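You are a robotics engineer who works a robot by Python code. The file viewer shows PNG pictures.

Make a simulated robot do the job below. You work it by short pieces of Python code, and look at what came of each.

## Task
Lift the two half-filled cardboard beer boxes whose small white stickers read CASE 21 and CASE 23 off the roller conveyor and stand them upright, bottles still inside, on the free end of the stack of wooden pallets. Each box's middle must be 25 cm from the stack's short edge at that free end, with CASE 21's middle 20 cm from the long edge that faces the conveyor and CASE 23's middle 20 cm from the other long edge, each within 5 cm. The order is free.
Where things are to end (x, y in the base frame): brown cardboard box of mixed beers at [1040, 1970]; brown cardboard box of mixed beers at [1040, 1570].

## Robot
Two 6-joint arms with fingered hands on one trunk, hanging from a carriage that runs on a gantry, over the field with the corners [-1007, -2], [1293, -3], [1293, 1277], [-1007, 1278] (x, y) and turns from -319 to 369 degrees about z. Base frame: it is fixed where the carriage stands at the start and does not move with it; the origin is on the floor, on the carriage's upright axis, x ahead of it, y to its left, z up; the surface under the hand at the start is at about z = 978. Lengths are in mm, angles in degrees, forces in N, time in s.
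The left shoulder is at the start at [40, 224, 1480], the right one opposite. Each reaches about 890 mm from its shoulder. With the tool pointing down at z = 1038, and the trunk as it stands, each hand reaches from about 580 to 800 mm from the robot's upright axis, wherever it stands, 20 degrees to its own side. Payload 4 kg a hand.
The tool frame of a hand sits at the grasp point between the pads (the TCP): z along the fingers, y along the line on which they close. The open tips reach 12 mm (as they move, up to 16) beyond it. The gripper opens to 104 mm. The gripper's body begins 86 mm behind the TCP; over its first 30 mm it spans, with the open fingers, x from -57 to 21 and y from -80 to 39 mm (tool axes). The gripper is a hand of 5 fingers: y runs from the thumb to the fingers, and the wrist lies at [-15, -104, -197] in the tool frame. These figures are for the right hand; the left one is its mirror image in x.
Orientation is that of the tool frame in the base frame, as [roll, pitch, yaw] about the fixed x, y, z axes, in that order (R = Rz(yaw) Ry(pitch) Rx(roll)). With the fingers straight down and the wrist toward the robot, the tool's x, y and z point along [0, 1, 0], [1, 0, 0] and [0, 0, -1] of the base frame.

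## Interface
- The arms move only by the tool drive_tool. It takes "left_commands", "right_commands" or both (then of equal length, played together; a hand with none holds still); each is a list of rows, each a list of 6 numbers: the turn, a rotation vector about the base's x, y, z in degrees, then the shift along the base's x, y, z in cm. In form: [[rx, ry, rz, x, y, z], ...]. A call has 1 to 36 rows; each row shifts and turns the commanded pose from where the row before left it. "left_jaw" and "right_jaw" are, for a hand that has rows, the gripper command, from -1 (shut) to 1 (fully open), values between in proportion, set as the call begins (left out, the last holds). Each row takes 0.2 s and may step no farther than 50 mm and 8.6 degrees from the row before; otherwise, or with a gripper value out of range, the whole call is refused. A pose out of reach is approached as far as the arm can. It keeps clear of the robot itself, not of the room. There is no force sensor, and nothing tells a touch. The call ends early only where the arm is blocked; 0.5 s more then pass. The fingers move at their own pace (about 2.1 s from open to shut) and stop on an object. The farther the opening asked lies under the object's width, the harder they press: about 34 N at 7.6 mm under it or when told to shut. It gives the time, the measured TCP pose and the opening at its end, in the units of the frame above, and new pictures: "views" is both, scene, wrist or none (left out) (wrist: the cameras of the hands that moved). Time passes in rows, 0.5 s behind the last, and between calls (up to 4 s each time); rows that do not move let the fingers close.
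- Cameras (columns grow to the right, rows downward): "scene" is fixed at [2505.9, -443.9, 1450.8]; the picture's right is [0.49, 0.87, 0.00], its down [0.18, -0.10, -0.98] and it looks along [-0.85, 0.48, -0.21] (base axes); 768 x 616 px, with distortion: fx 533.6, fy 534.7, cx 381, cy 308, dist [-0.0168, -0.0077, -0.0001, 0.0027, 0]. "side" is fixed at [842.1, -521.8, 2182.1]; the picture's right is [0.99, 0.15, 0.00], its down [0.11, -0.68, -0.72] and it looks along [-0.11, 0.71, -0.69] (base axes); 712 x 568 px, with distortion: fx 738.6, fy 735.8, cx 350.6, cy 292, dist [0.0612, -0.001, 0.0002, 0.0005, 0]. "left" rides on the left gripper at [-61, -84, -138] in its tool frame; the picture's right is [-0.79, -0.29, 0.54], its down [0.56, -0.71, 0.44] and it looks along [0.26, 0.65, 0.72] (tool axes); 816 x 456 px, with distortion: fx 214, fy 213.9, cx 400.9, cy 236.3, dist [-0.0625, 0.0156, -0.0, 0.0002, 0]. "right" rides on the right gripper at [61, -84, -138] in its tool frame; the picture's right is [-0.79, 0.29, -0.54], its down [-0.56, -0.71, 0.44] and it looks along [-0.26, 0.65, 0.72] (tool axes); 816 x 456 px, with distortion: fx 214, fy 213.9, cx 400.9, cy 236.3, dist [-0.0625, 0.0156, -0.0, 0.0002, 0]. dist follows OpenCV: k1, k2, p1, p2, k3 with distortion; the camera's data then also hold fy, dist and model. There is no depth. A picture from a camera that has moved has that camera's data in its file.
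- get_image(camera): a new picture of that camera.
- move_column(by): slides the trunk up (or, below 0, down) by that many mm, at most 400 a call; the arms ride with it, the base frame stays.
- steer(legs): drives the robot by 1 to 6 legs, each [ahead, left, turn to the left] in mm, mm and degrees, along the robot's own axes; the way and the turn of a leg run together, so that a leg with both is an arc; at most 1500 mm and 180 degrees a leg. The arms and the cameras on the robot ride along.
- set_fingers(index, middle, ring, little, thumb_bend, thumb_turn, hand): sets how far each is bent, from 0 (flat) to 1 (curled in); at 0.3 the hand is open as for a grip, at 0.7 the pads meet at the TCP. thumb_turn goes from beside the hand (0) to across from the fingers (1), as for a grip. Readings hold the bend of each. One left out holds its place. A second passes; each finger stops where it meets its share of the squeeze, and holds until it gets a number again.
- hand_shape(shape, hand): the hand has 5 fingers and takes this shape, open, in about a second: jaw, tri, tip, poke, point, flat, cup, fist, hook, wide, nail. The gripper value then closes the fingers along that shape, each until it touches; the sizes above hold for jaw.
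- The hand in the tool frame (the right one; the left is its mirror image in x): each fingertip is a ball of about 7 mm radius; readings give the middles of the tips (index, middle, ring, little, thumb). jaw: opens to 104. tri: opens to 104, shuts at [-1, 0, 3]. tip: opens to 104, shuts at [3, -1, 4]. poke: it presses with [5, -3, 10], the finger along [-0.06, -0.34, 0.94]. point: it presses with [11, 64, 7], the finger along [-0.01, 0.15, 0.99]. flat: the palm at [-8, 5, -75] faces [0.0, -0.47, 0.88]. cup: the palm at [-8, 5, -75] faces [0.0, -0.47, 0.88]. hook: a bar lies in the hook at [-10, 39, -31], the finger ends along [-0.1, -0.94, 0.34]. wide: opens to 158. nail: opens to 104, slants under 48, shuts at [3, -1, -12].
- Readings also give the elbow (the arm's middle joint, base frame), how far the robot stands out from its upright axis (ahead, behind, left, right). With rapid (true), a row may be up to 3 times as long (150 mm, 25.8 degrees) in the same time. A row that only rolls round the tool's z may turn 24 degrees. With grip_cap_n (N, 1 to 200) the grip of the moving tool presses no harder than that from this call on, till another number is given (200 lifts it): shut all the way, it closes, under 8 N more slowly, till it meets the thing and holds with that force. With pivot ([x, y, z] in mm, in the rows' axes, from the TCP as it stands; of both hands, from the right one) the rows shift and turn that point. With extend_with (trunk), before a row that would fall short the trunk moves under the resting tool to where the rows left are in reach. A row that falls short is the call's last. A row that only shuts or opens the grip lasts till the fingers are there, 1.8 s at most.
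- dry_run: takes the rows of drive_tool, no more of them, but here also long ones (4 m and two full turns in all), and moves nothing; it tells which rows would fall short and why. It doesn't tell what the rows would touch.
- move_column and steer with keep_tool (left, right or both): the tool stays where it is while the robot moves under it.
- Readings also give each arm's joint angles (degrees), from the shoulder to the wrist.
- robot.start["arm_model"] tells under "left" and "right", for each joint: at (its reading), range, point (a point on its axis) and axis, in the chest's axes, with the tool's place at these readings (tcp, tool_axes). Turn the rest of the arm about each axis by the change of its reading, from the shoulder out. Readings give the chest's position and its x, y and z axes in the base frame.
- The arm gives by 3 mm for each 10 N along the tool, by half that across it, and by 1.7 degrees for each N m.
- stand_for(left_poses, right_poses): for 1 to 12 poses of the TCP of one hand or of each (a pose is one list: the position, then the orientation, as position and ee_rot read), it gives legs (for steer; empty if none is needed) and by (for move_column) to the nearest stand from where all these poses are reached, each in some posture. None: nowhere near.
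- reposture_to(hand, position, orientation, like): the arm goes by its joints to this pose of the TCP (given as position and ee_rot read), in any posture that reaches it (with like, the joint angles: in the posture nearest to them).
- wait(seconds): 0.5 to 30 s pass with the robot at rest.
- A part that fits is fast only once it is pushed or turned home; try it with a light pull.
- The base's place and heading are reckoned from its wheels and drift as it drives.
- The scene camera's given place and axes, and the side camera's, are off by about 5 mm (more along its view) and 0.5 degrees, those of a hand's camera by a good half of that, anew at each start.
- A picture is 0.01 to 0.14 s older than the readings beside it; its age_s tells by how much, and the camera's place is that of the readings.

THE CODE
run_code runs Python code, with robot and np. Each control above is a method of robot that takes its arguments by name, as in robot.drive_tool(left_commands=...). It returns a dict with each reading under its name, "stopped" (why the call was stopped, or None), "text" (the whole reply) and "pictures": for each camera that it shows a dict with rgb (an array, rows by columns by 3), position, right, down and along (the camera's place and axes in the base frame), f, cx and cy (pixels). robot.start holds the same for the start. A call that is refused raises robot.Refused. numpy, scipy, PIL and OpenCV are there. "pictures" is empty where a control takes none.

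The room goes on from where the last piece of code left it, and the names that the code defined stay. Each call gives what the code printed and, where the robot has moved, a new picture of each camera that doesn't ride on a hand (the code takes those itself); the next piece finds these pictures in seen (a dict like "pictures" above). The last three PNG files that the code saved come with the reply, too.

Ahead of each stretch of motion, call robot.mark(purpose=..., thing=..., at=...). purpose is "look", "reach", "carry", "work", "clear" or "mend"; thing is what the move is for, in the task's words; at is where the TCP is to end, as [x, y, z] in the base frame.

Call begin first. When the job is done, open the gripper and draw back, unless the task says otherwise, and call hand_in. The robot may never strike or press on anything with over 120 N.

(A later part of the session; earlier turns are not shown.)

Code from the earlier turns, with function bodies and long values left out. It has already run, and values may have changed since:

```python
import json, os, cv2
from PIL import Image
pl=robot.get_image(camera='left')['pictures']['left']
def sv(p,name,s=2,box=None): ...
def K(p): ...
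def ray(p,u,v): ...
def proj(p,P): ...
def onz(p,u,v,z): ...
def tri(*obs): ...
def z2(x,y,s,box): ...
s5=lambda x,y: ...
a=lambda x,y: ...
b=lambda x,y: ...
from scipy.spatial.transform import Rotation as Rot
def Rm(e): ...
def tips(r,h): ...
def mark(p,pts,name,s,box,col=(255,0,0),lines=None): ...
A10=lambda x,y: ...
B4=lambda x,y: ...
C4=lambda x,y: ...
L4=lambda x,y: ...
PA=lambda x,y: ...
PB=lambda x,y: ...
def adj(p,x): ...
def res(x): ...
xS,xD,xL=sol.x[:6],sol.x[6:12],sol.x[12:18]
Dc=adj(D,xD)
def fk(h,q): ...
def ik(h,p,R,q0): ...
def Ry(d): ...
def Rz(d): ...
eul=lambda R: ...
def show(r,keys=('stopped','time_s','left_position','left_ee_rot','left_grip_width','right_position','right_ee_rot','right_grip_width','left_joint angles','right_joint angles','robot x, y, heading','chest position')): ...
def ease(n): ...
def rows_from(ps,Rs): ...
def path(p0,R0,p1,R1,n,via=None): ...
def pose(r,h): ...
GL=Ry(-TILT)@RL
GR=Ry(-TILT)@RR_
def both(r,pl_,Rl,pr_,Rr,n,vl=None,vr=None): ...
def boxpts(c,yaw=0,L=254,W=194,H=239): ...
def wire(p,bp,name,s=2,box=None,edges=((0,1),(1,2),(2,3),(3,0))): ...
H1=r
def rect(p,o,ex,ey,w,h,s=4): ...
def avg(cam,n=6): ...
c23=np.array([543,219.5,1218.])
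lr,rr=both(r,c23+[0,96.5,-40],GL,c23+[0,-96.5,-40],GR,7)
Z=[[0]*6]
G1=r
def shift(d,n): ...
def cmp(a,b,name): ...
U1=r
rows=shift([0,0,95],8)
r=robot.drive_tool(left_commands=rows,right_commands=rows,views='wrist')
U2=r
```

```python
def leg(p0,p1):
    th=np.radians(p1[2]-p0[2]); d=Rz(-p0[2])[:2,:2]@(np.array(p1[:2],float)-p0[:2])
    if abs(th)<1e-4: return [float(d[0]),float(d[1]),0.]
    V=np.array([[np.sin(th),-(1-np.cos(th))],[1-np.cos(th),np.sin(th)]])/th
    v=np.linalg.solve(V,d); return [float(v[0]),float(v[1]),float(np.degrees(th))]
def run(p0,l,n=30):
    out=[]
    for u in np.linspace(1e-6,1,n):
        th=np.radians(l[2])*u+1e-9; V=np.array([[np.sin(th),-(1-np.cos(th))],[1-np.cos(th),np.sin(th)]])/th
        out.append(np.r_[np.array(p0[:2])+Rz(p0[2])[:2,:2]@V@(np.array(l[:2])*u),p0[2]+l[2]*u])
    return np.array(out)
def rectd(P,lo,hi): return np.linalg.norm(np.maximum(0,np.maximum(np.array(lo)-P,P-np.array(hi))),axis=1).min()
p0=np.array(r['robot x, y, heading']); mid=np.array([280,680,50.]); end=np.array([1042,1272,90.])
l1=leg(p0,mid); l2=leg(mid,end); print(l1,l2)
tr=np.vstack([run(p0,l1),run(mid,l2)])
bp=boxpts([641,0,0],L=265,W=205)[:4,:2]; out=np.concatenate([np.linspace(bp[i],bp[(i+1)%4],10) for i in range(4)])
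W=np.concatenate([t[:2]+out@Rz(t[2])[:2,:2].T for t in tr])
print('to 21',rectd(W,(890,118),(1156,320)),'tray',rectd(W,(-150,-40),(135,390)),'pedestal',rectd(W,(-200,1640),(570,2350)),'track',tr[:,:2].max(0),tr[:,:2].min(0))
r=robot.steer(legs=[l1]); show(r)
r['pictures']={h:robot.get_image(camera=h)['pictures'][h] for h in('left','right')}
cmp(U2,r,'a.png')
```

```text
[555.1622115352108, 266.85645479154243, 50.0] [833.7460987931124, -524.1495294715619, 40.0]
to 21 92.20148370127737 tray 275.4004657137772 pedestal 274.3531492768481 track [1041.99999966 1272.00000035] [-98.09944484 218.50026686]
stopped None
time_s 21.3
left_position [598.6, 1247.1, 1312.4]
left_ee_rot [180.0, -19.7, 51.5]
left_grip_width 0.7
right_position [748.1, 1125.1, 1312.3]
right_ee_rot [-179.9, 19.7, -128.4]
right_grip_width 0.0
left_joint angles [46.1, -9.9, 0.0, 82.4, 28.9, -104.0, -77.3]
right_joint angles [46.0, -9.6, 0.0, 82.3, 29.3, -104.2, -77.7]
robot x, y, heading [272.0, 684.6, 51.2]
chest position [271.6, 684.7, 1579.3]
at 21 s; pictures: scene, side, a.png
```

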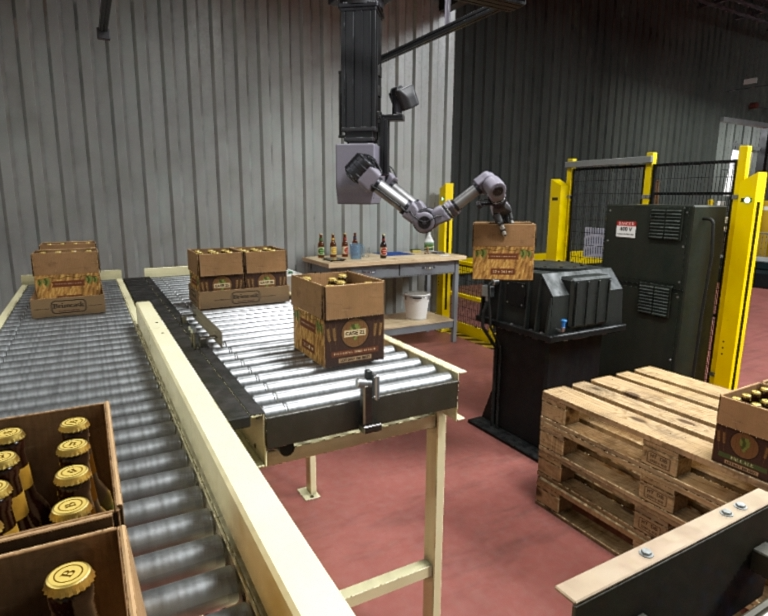

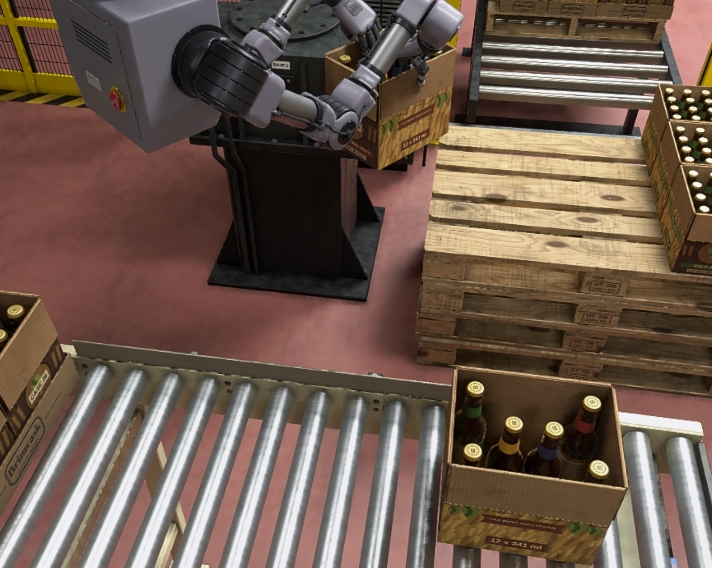

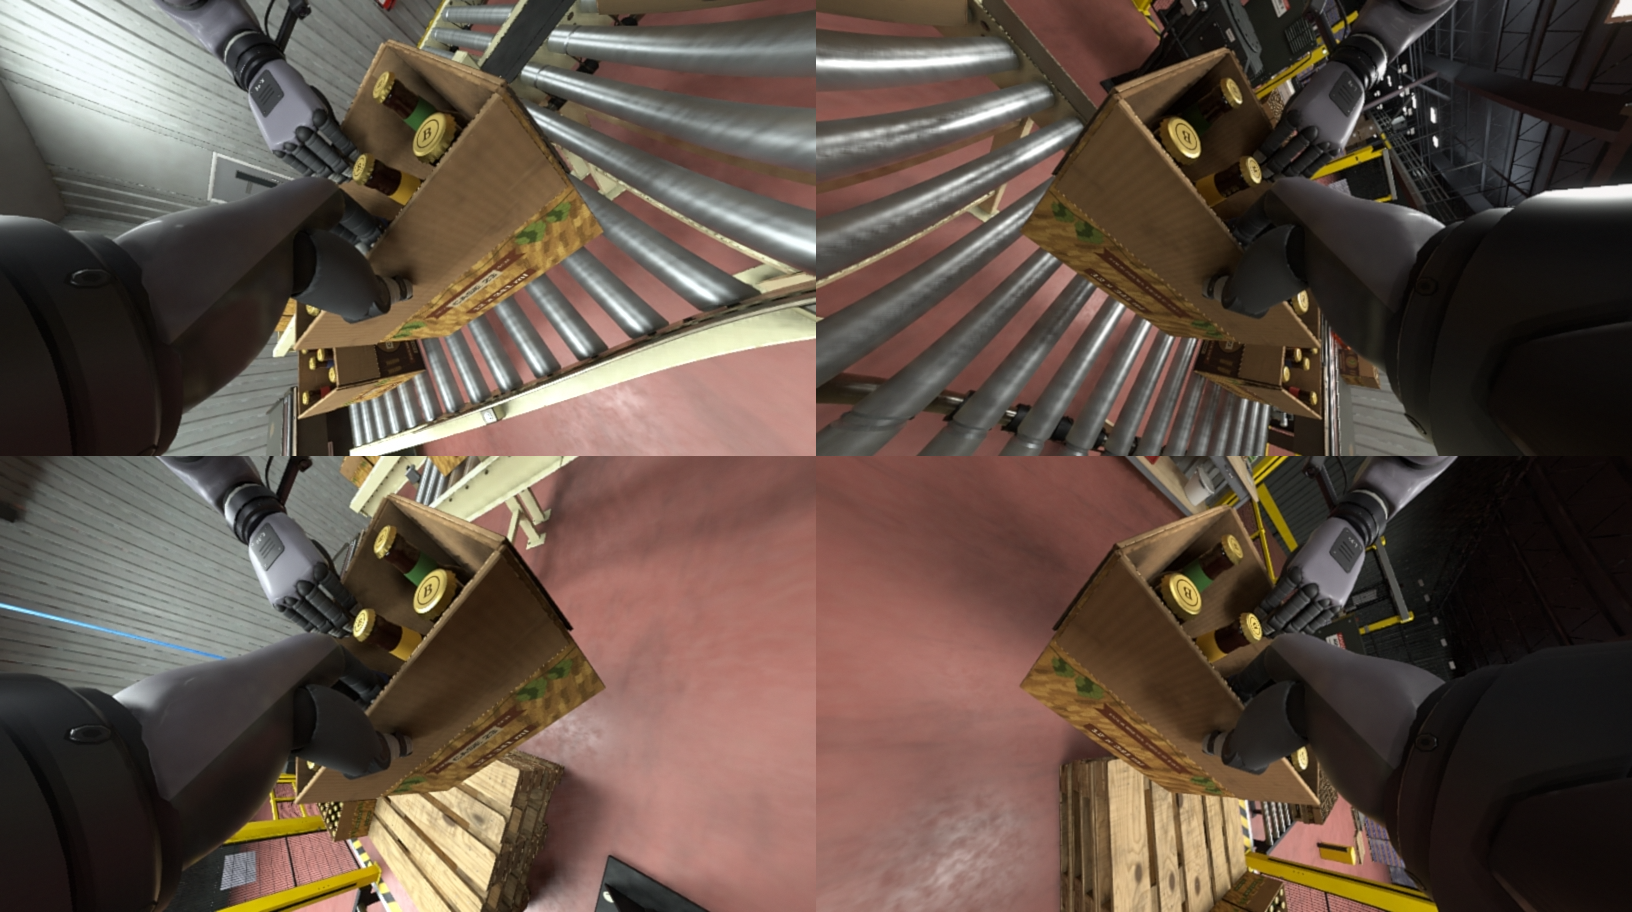

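```python
l2=leg(np.array(r['robot x, y, heading']),np.array([1042,1270,89.5]))
r=robot.steer(legs=[l2]); show(r)
x,y,hd=r['robot x, y, heading']
if r['stopped'] is None and abs(x-1042)<40 and abs(y-1270)<40:
    r=robot.move_column(by=-400); show(r)
r['pictures']={h:robot.get_image(camera=h)['pictures'][h] for h in('left','right')}
cmp(U2,r,'a.png'); V1=r
```

```text
stopped None
time_s 26.5
left_position [957.3, 1912.1, 1312.8]
left_ee_rot [179.9, -19.7, 89.3]
left_grip_width 0.7
right_position [1151.1, 1910.4, 1310.7]
right_ee_rot [179.9, 19.6, -90.4]
right_grip_width 0.0
left_joint angles [45.9, -10.0, 0.0, 82.6, 28.8, -104.0, -77.3]
right_joint angles [46.0, -9.5, 0.0, 82.4, 29.6, -104.2, -77.7]
robot x, y, heading [1042.7, 1269.1, 89.3]
chest position [1042.8, 1269.5, 1579.8]
stopped None
time_s 32.1
left_position [957.0, 1910.8, 914.1]
left_ee_rot [179.9, -19.7, 89.4]
left_grip_width 0.7
right_position [1149.1, 1909.0, 912.4]
right_ee_rot [179.9, 19.7, -90.4]
right_grip_width 0.0
left_joint angles [45.7, -10.0, 0.0, 82.8, 28.8, -103.9, -77.4]
right_joint angles [45.9, -9.5, 0.0, 82.3, 29.7, -104.1, -77.8]
robot x, y, heading [1042.9, 1269.3, 89.3]
chest position [1044.1, 1267.7, 1182.3]
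at 32 s; pictures: scene, side, a.png
```

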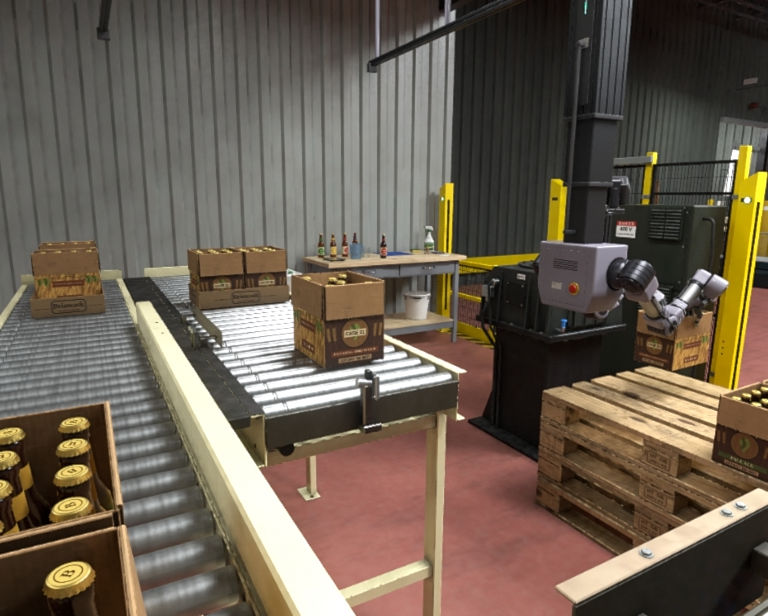

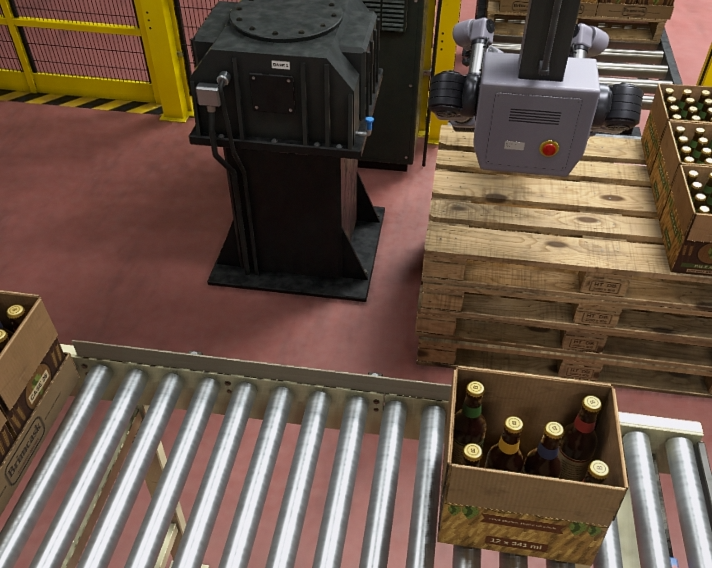

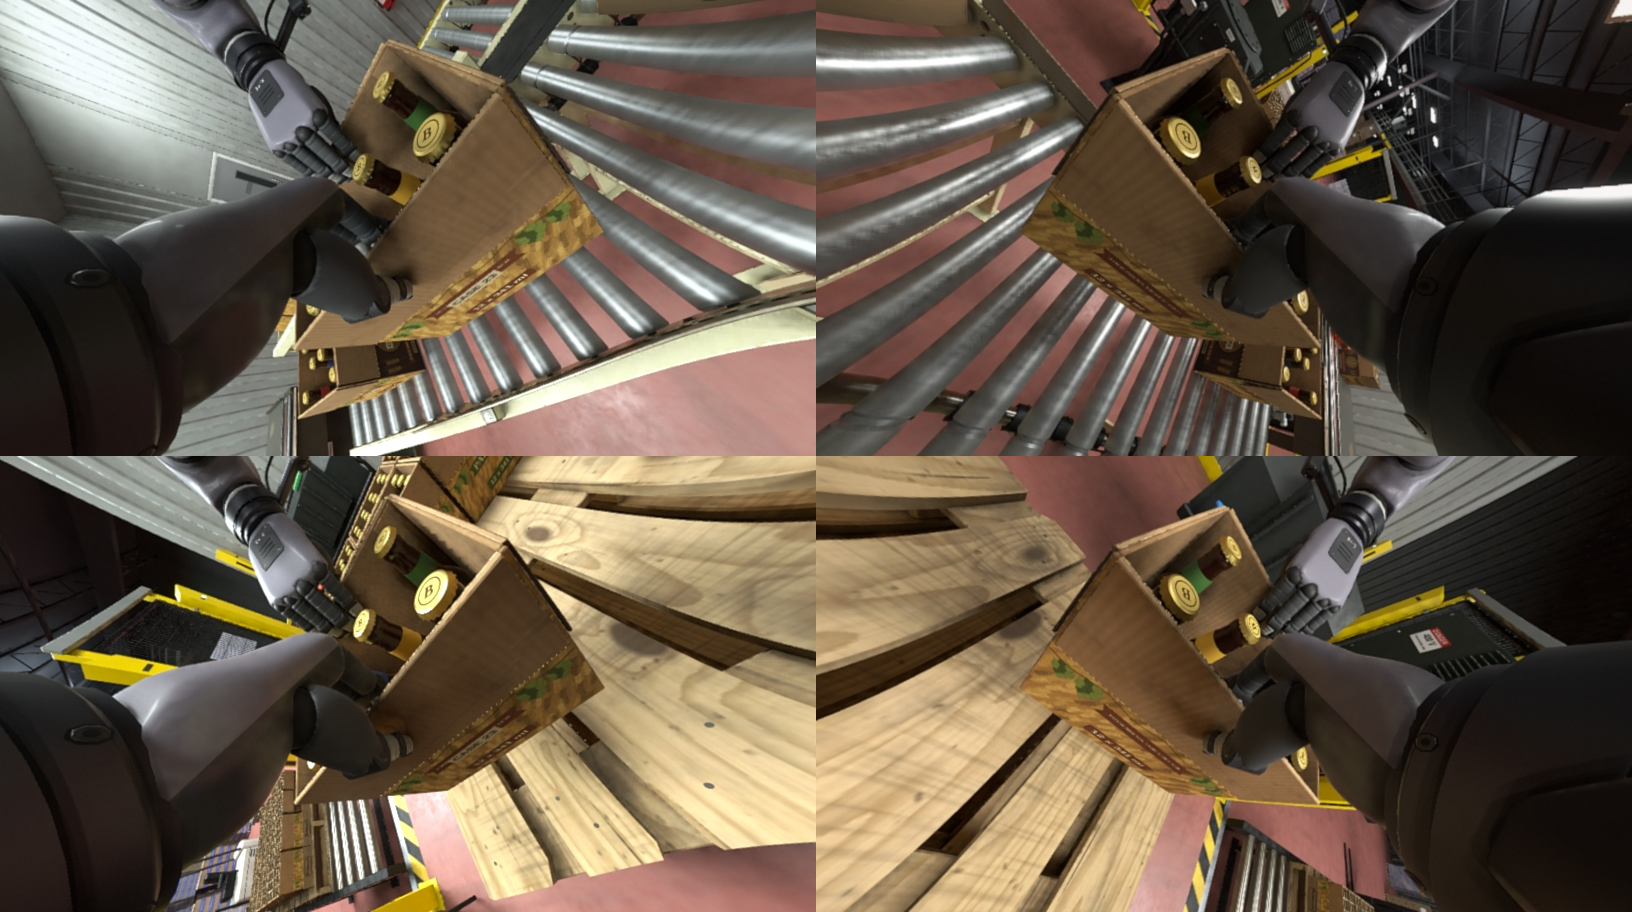

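```python
PL,PR=V1['pictures']['left'],V1['pictures']['right']
for n,p,uv in (('far corner',PL,(491,443)),('far edge',PL,(447,336)),('short',PL,(660,404)),('short',PL,(800,387)),('far edge R',PR,(358,340)),('far edge R',PR,(331,450)),('short R',PR,(268,101)),('short R',PR,(205,28)),('knot2 L',PL,(538,77)),('knot3 R',PR,(215,97))):
    print(n,onz(p,*uv,576).round(0))
print('knot',tri((PL,630,183),(PR,199,174)))
def top(p,x0,y1,w,h,z,s=1): return rect(p,[x0,y1,z],[1,0,0],[0,-1,0],w,h,s)
ims=[top(p,700,2300,800,1000,576) for p in (PL,PR)]
for im in ims: cv2.rectangle(im,(90,130),(799,930),(255,0,0),1)
Image.fromarray(np.hstack(ims)).save('a.png')
```

```text
far corner [ 797. 2167.  576.]
far edge [1004. 2161.  576.]
short [ 793. 1893.  576.]
short [ 792. 1793.  576.]
far edge R [1111. 2170.  576.]
far edge R [1317. 2212.  576.]
short R [ 795. 1654.  576.]
short R [ 793. 1501.  576.]
knot2 L [1348. 1605.  576.]
knot3 R [ 896. 1614.  576.]
knot (array([1031.8, 1705.8,  572. ]), [2.3, 2.3])
at 32 s; pictures: a.png
```

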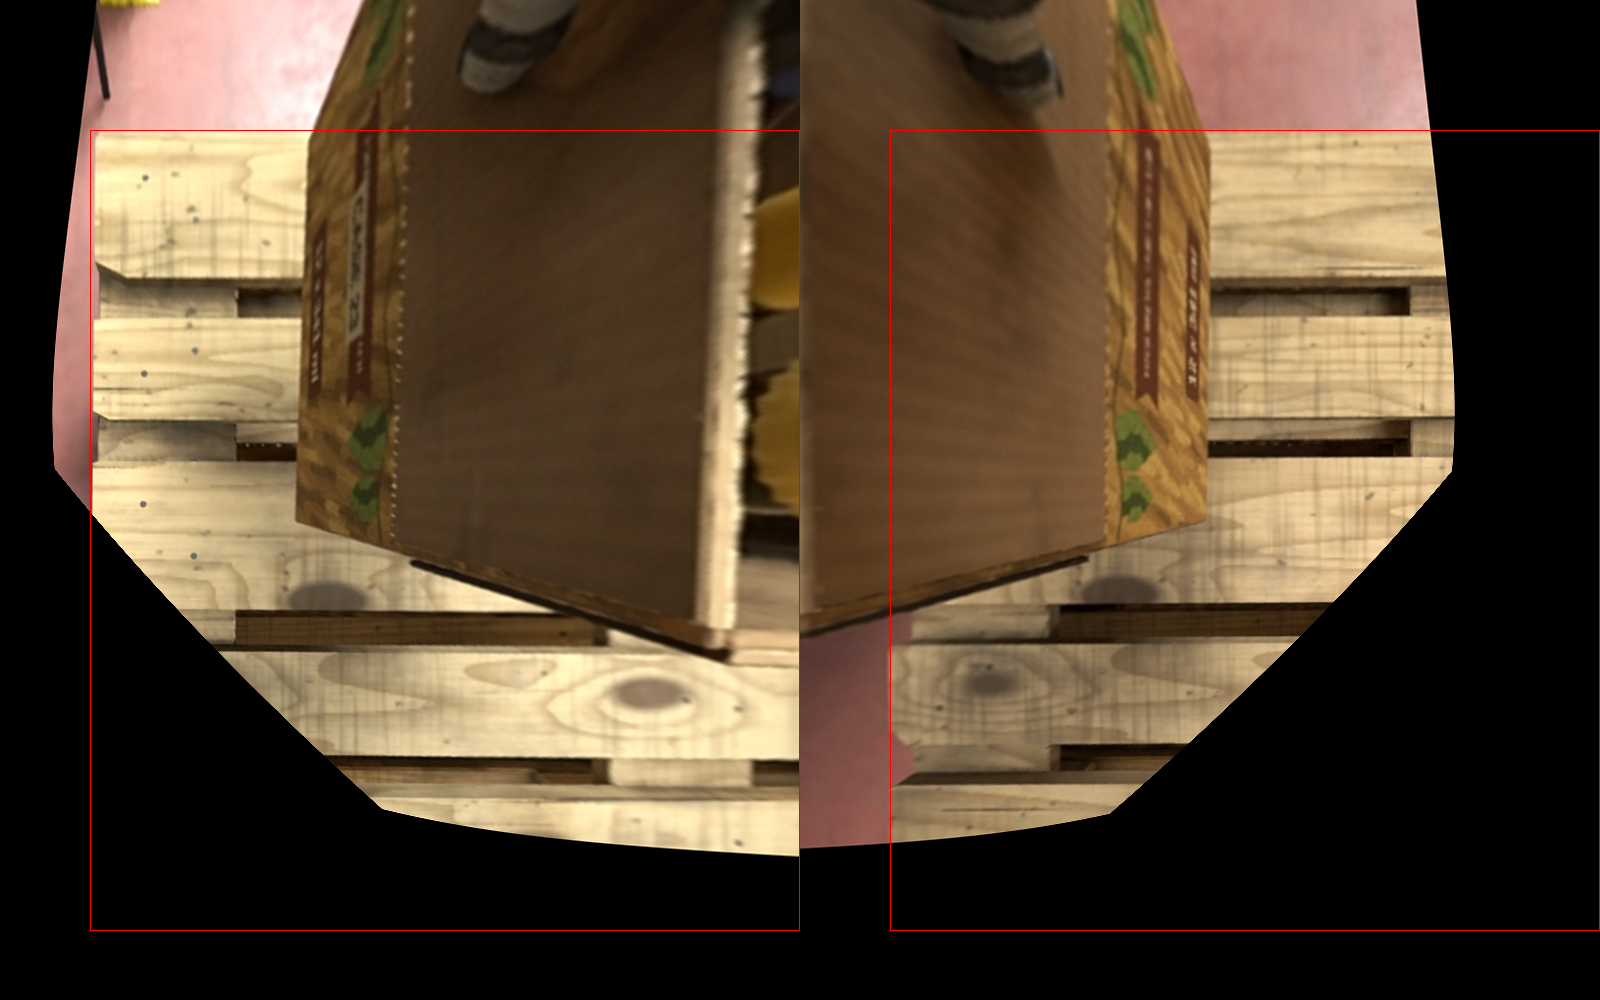

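```python
def place_rows(d):
    n=16; s=ease(12); xy=np.r_[np.minimum(ease(10),1),np.ones(n-10)]
    tail=np.array([11,7,4,2,0.]) 
    t=np.linspace(0,1,13)[:-1]; D_=-d[2]-11
    # hermite: starts at rest, ends at about 5 mm a row
    m=5*12/D_; hz=(-2*t**3+3*t**2)+m*(t**3-t**2)
    z=np.r_[-D_*hz, d[2]+tail]
    ps=np.stack([xy*d[0],xy*d[1],z],1)
    return [[0,0,0]+list(v/10) for v in np.diff(ps,axis=0)]
m=(np.array(r['left_position'])+r['right_position'])/2
d=np.array([1042,1968,774.5])-m; print(d)
rows=place_rows(d); print(np.round(rows,2)[:,3:].T)
dr=robot.dry_run(left_commands=rows,right_commands=rows)['text']; print(dr)
if dr.startswith('every row'):
    r=robot.drive_tool(left_commands=rows,right_commands=rows,views='wrist'); show(r)
    cmp(V1,r,'a.png'); V2=r
    sv(avg('scene'),'b.png',6,(600,280,768,440))
```

```text
[ -11.05   58.1  -138.75]
[[-0.03 -0.08 -0.12 -0.15 -0.17 -0.17 -0.15 -0.12 -0.08 -0.03  0.    0.
   0.    0.    0.    0.  ]
 [ 0.14  0.41  0.64  0.81  0.9   0.9   0.81  0.64  0.41  0.14  0.    0.
   0.    0.    0.    0.  ]
 [-0.21 -0.59 -0.91 -1.15 -1.33 -1.44 -1.48 -1.46 -1.36 -1.2  -0.97 -0.67
  -0.4  -0.3  -0.2  -0.2 ]]
every row is in reach
left fingertips at the last pose, as now bent (base frame): [[954.0, 1966.0, 768.0], [955.0, 1981.0, 774.0], [955.0, 1995.0, 783.0], [955.0, 2008.0, 801.0], [940.0, 1972.0, 773.0]]
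right fingertips at the last pose, as now bent (base frame): [[1134.0, 1962.0, 767.0], [1134.0, 1977.0, 773.0], [1134.0, 1991.0, 781.0], [1135.0, 2004.0, 799.0], [1149.0, 1967.0, 771.0]]
stopped None
time_s 35.6
left_position [947.2, 1969.3, 776.4]
left_ee_rot [179.9, -19.8, 89.4]
left_grip_width 0.6
right_position [1140.3, 1966.1, 776.0]
right_ee_rot [179.9, 19.7, -90.5]
right_grip_width 0.0
left_joint angles [52.2, -6.0, 0.0, 45.0, 32.7, -77.3, -94.0]
right_joint angles [52.8, -7.9, 0.0, 43.3, 31.6, -76.1, -93.8]
robot x, y, heading [1042.9, 1269.3, 89.3]
chest position [1043.6, 1269.8, 1181.8]
at 36 s; pictures: scene, side, a.png, b.png
```

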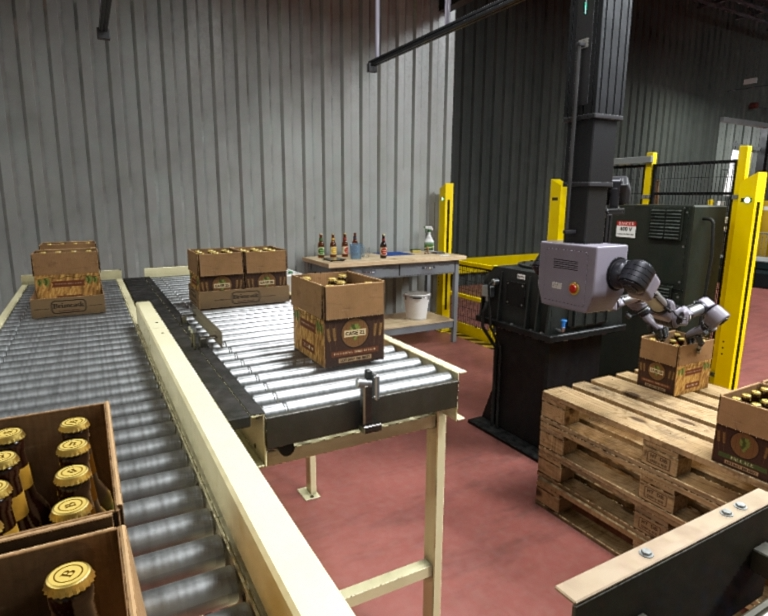

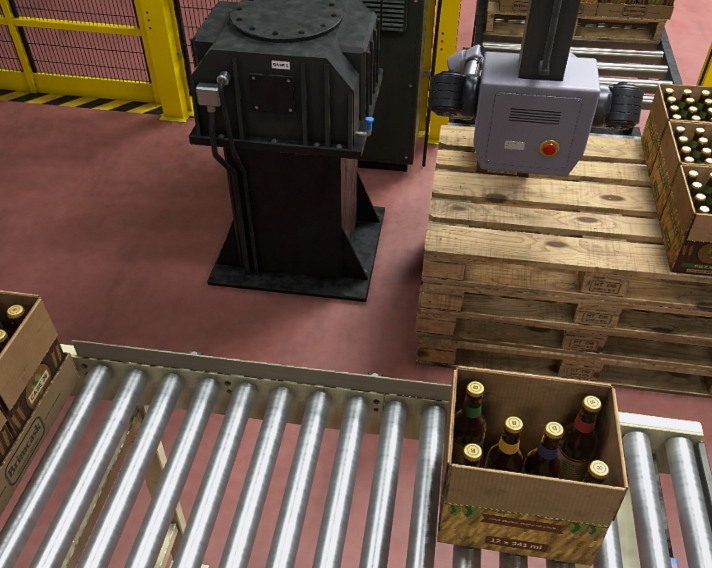

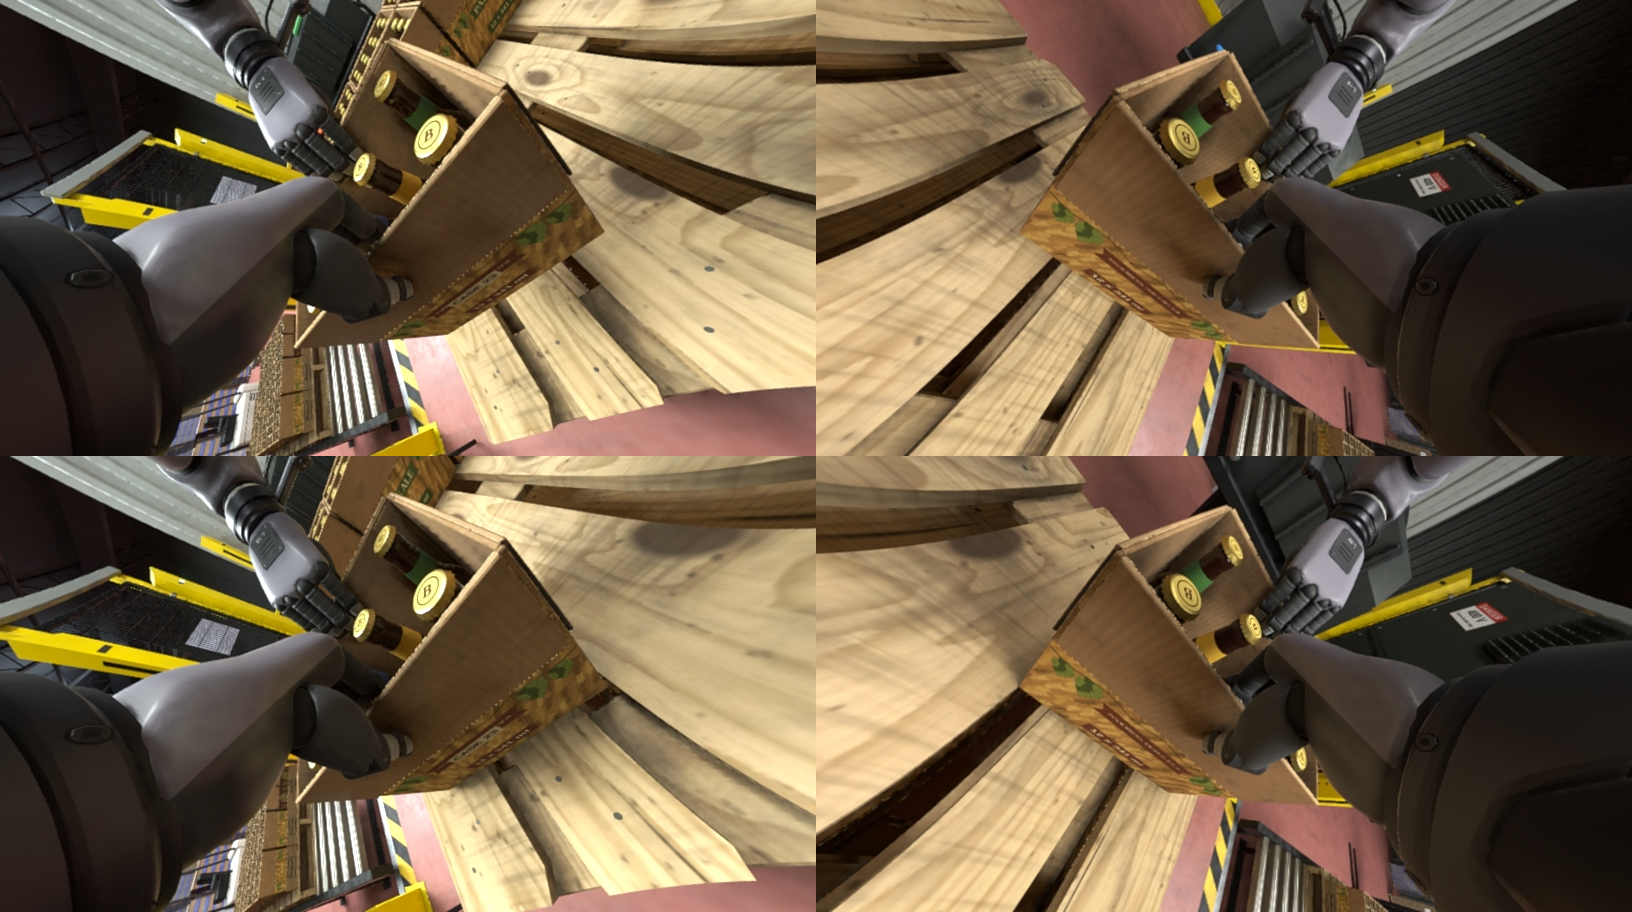

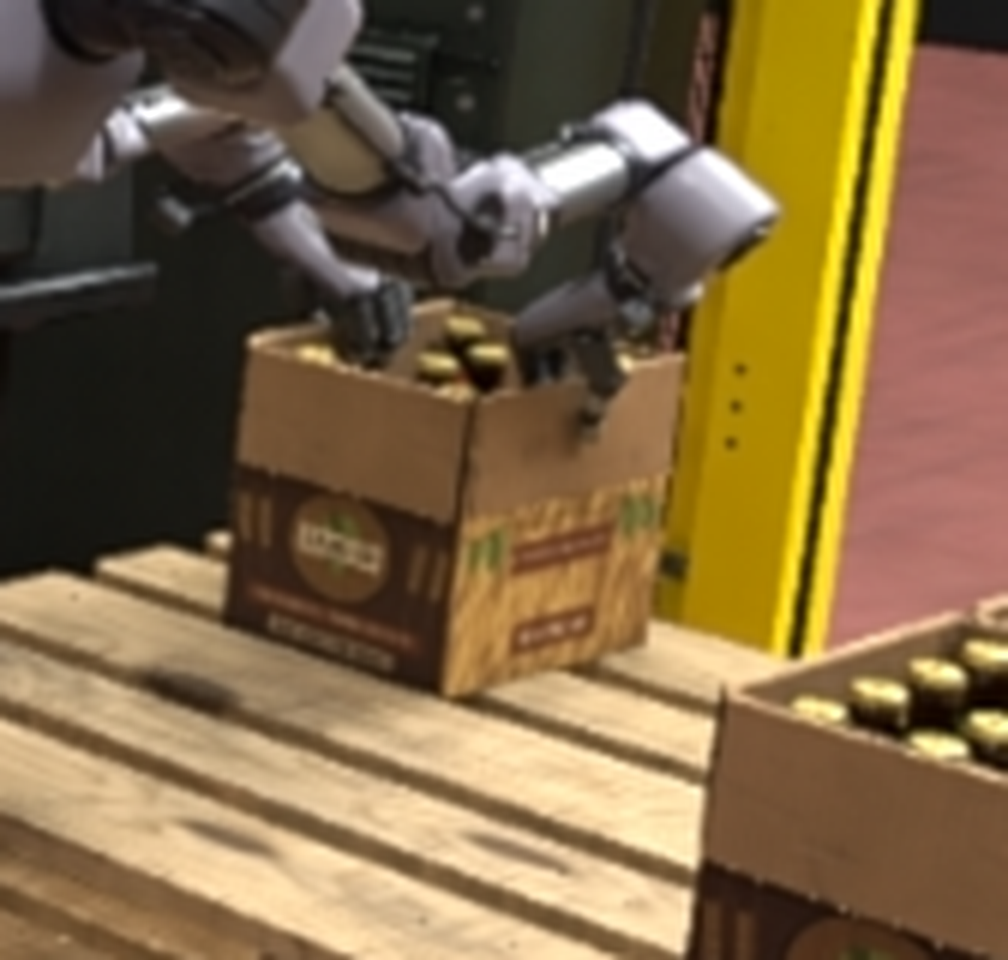

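```python
a1,a2=V1['pictures']['left'],V2['pictures']['left']
print('nails',tri((a1,558,342.5),(a2,559,778.5-456)),tri((a1,596.5,369),(a2,617.5,816-456)))
# plane sweep on the boards
for h,(x0,y1,w,hh) in (('left',(800,2150,120,280)),('right',(1180,2150,150,330))):
    best=[]
    for z in np.arange(562,590,1.):
        i1,i2=[cv2.GaussianBlur(cv2.cvtColor(top(V['pictures'][h],x0,y1,w,hh,z),cv2.COLOR_RGB2GRAY).astype(np.float32),(0,0),1.5) for V in (V1,V2)]
        i1-=cv2.GaussianBlur(i1,(0,0),8);i2-=cv2.GaussianBlur(i2,(0,0),8)
        best.append((round(float(np.corrcoef(i1.ravel(),i2.ravel())[0,1]),3),z))
    print(h,sorted(best)[-3:])
print('box bottom corner on conveyor L',tri((H1['pictures']['left'],1237/2,483/2),(G1['pictures']['left'],1214/2,453/2)))
print('box bottom corner on conveyor R',tri((H1['pictures']['right'],375/2,494/2),(G1['pictures']['right'],402/2,457/2)))
for nm,V,ul,ur in (('G1',G1,(492,74),(830-0,0)),): pass
sv(V2['pictures']['left'],'a.png',5,(440,150,700,340)); sv(V2['pictures']['right'],'b.png',5,(130,150,390,360))
```

```text
nails (array([ 893.3, 1947.6,  580.8]), [0.0, 0.0]) (array([ 842.7, 1928.6,  566.4]), [0.2, 0.2])
left [(0.957, np.float64(572.0)), (0.958, np.float64(570.0)), (0.959, np.float64(571.0))]
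right [(0.434, np.float64(564.0)), (0.435, np.float64(563.0)), (0.438, np.float64(562.0))]
box bottom corner on conveyor L (array([411.6, 309.4, 962.9]), [0.4, 0.4])
box bottom corner on conveyor R (array([420.9, 123.5, 988.9]), [0.3, 0.3])
at 36 s; pictures: a.png, b.png
```

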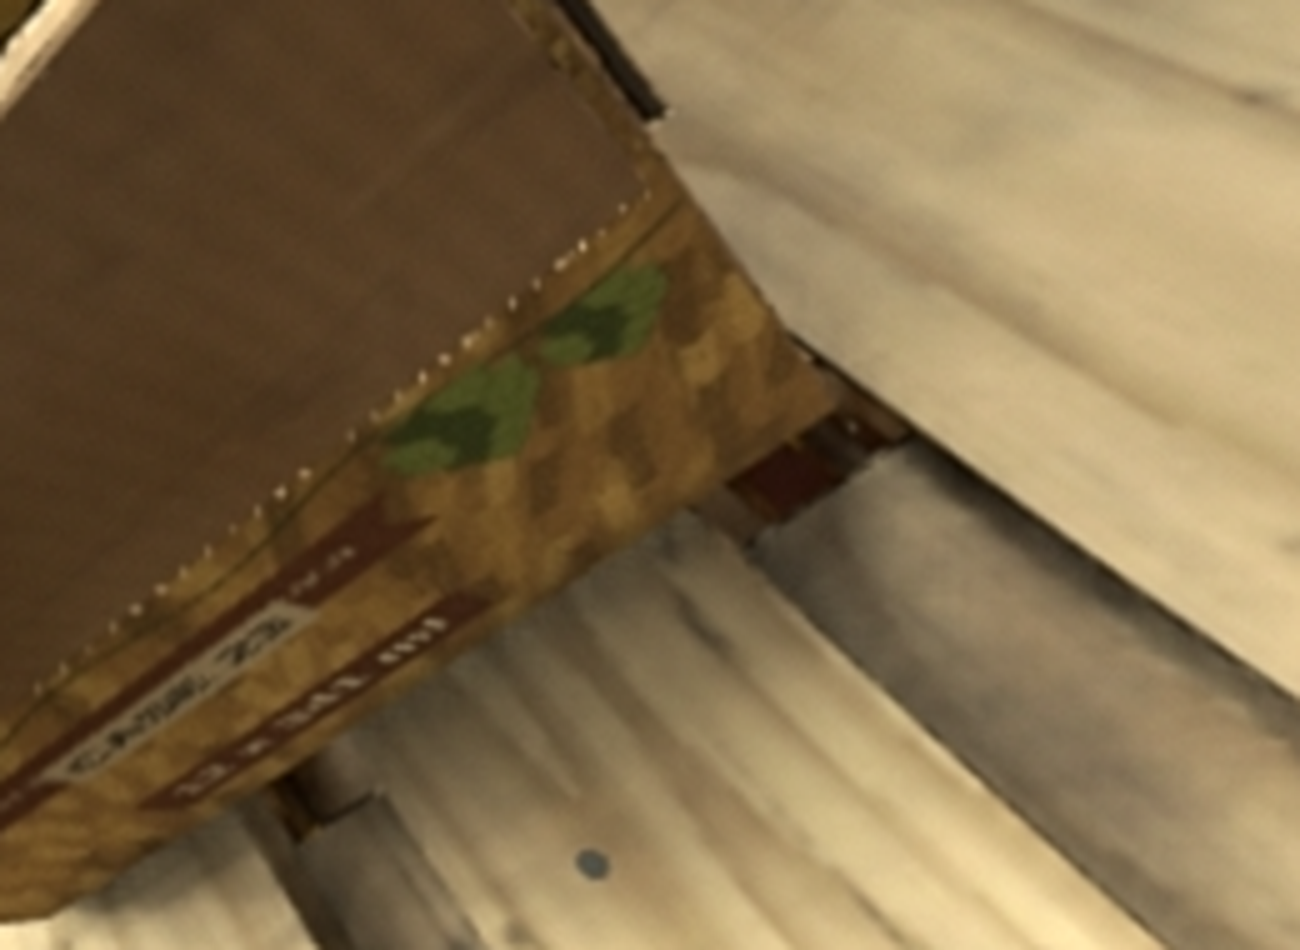

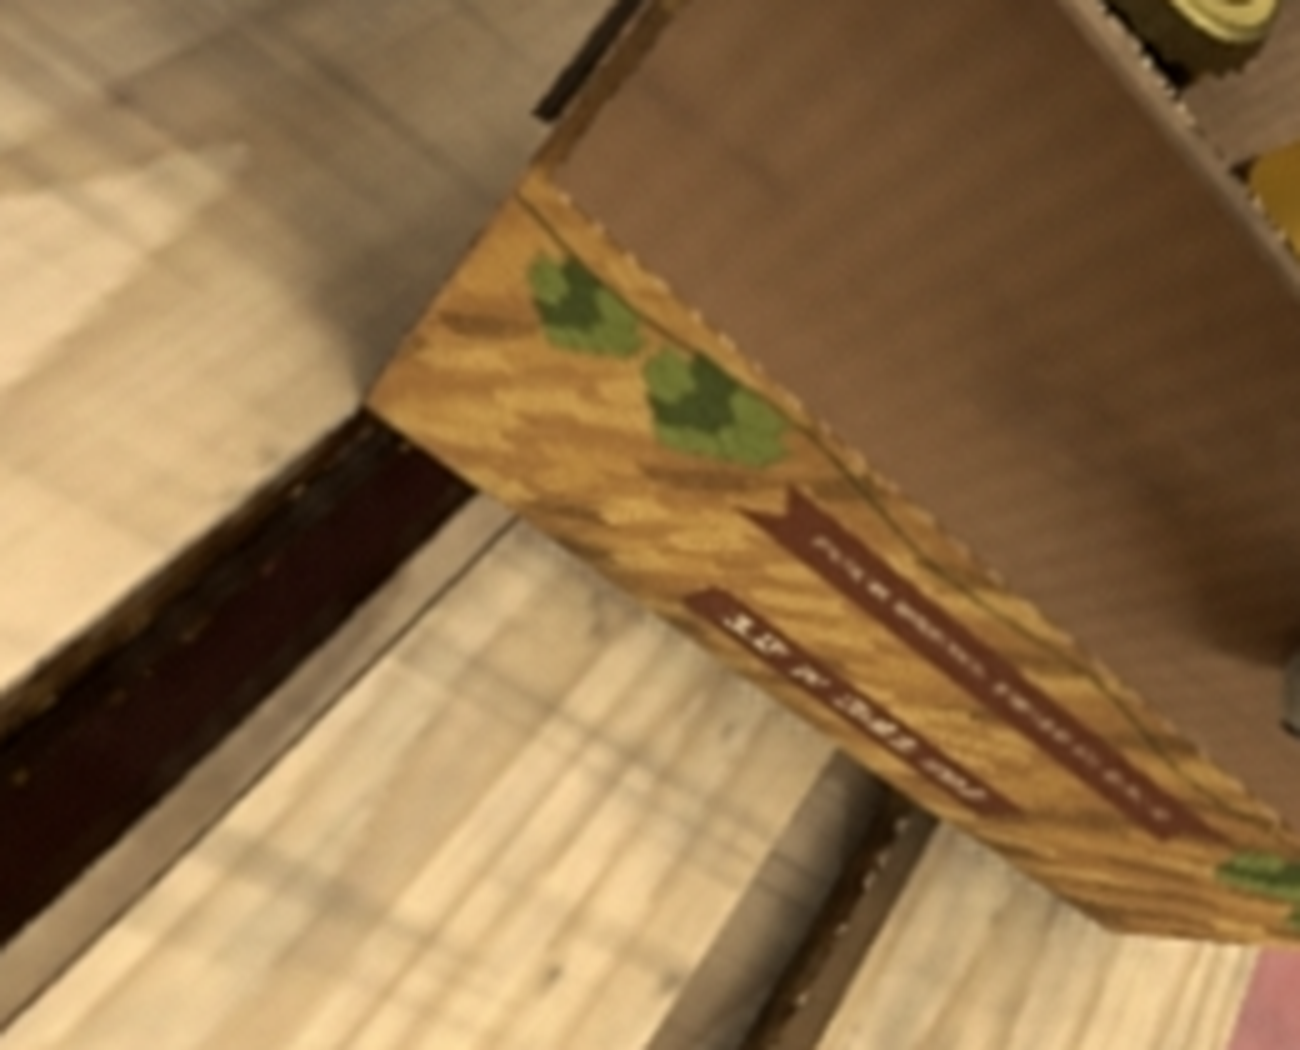

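```python
rows=[[0,0,0,0,0,-0.2],[0,0,0,0,0,-0.2],[0,0,0,0,0,-0.1]]
r=robot.drive_tool(left_commands=rows,right_commands=rows,views='wrist'); show(r)
cmp(V2,r,'a.png'); V3=r
```

```text
stopped None
time_s 36.5
left_position [945.4, 1972.1, 775.0]
left_ee_rot [179.9, -20.0, 89.5]
left_grip_width 0.6
right_position [1140.0, 1968.9, 773.6]
right_ee_rot [179.9, 19.9, -90.5]
right_grip_width 0.0
left_joint angles [52.2, -6.0, 0.0, 44.5, 32.8, -76.8, -94.3]
right_joint angles [52.9, -7.9, 0.0, 42.8, 31.6, -75.6, -94.1]
robot x, y, heading [1042.9, 1269.2, 89.3]
chest position [1043.5, 1270.6, 1182.4]
at 37 s; pictures: scene, side, a.png
```

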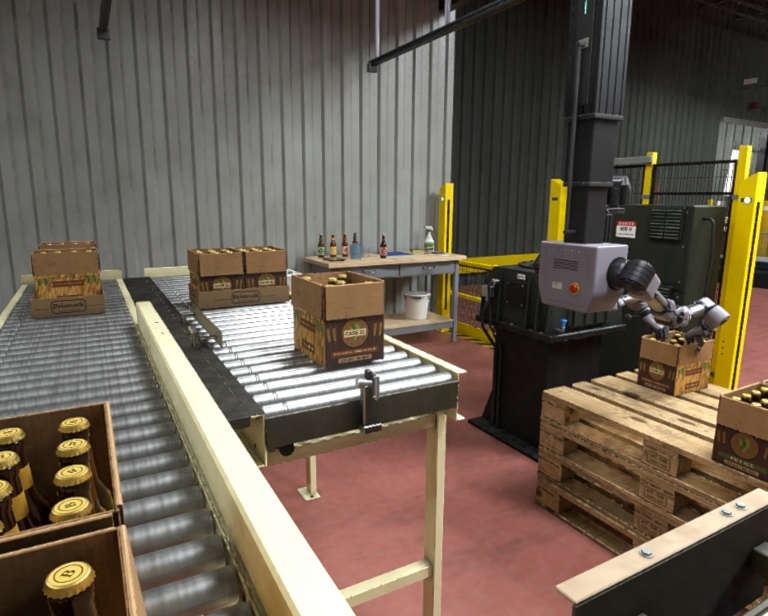

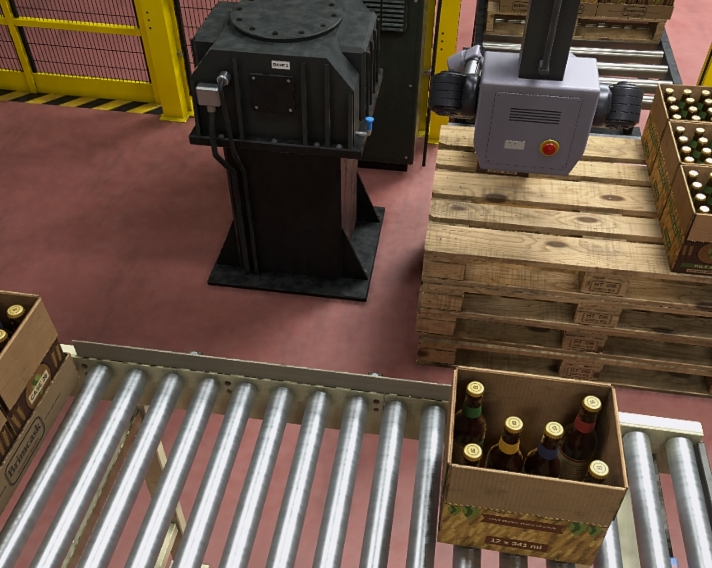

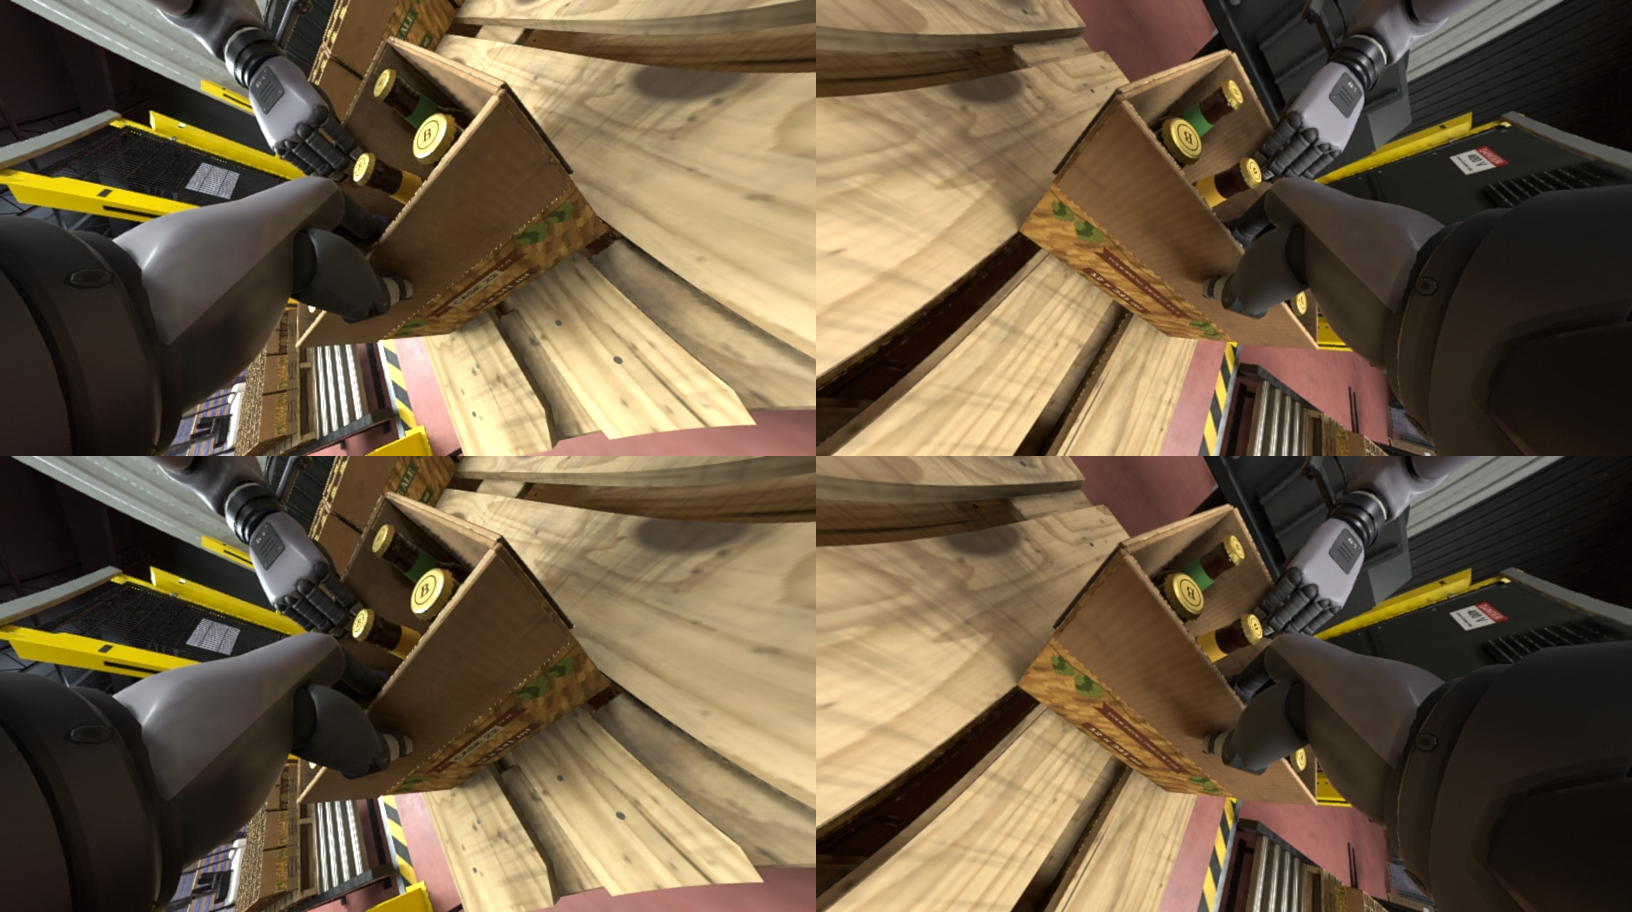

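```python
robot.mark(purpose='clear',thing='beer box CASE 23',at=[953,1910,872])
r=robot.drive_tool(left_commands=Z,right_commands=Z,left_jaw=0.1,right_jaw=0.1); show(r)
if r['left_grip_width']>50 and r['right_grip_width']>50:
    x,y,hd=r['robot x, y, heading']; cz=r['chest position'][2]
    tl=np.array([x,y,0])+Rz(hd)@[640,96.5,0]+[0,0,cz-308]; tr_=np.array([x,y,0])+Rz(hd)@[640,-96.5,0]+[0,0,cz-308]
    out=[]
    for h,t,G in (('left',tl,GL),('right',tr_,GR)):
        p0,R0=pose(r,h); s=ease(9); w=Rot.from_matrix(Rz(hd)@G@R0.T).as_rotvec()
        k=np.r_[np.zeros(4),ease(5)]; zz=np.r_[ease(7),1,1]
        ps=[p0+(t-p0)*[a_,a_,b_] for a_,b_ in zip(k,zz)]; Rs=[Rot.from_rotvec(w*u).as_matrix()@R0 for u in s]
        print(np.round(ps).tolist()); out.append(rows_from(ps,Rs))
    r=robot.drive_tool(left_commands=out[0],right_commands=out[1],views='wrist'); show(r)
    W1=r
    wire(r['pictures']['left'],boxpts([1042,1968,814],89.5),'l.png',1.5); wire(r['pictures']['right'],boxpts([1042,1968,814],89.5),'r.png',1.5)
```

```text
stopped None
time_s 39.5
left_position [945.6, 1970.4, 768.5]
left_ee_rot [179.9, -20.0, 89.5]
left_grip_width 55.0
right_position [1138.6, 1964.4, 767.1]
right_ee_rot [179.9, 19.9, -90.5]
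right_grip_width 57.0
left_joint angles [51.3, -6.0, 0.0, 45.1, 32.8, -76.6, -94.5]
right_joint angles [52.0, -8.0, 0.0, 43.4, 31.5, -75.4, -94.2]
robot x, y, heading [1042.9, 1269.2, 89.3]
chest position [1043.6, 1270.9, 1182.2]
[[946.0, 1970.0, 768.0], [946.0, 1970.0, 774.0], [946.0, 1970.0, 788.0], [946.0, 1970.0, 810.0], [946.0, 1970.0, 833.0], [946.0, 1965.0, 854.0], [949.0, 1950.0, 869.0], [951.0, 1931.0, 874.0], [953.0, 1916.0, 874.0], [954.0, 1910.0, 874.0]]
[[1139.0, 1964.0, 767.0], [1139.0, 1964.0, 772.0], [1139.0, 1964.0, 787.0], [1139.0, 1964.0, 809.0], [1139.0, 1964.0, 833.0], [1139.0, 1959.0, 854.0], [1142.0, 1945.0, 869.0], [1144.0, 1927.0, 874.0], [1146.0, 1913.0, 874.0], [1147.0, 1908.0, 874.0]]
stopped None
time_s 41.8
left_position [953.5, 1911.3, 874.4]
left_ee_rot [179.9, -20.0, 89.5]
left_grip_width 55.1
right_position [1146.1, 1910.4, 875.4]
right_ee_rot [179.8, 20.0, -90.6]
right_grip_width 57.0
left_joint angles [42.0, -9.6, 0.0, 81.8, 28.5, -100.1, -80.3]
right_joint angles [42.7, -10.0, 0.0, 80.4, 28.5, -99.8, -80.7]
robot x, y, heading [1042.9, 1269.3, 89.3]
chest position [1043.5, 1271.1, 1182.2]
at 42 s; pictures: scene, side, l.png, r.png
```

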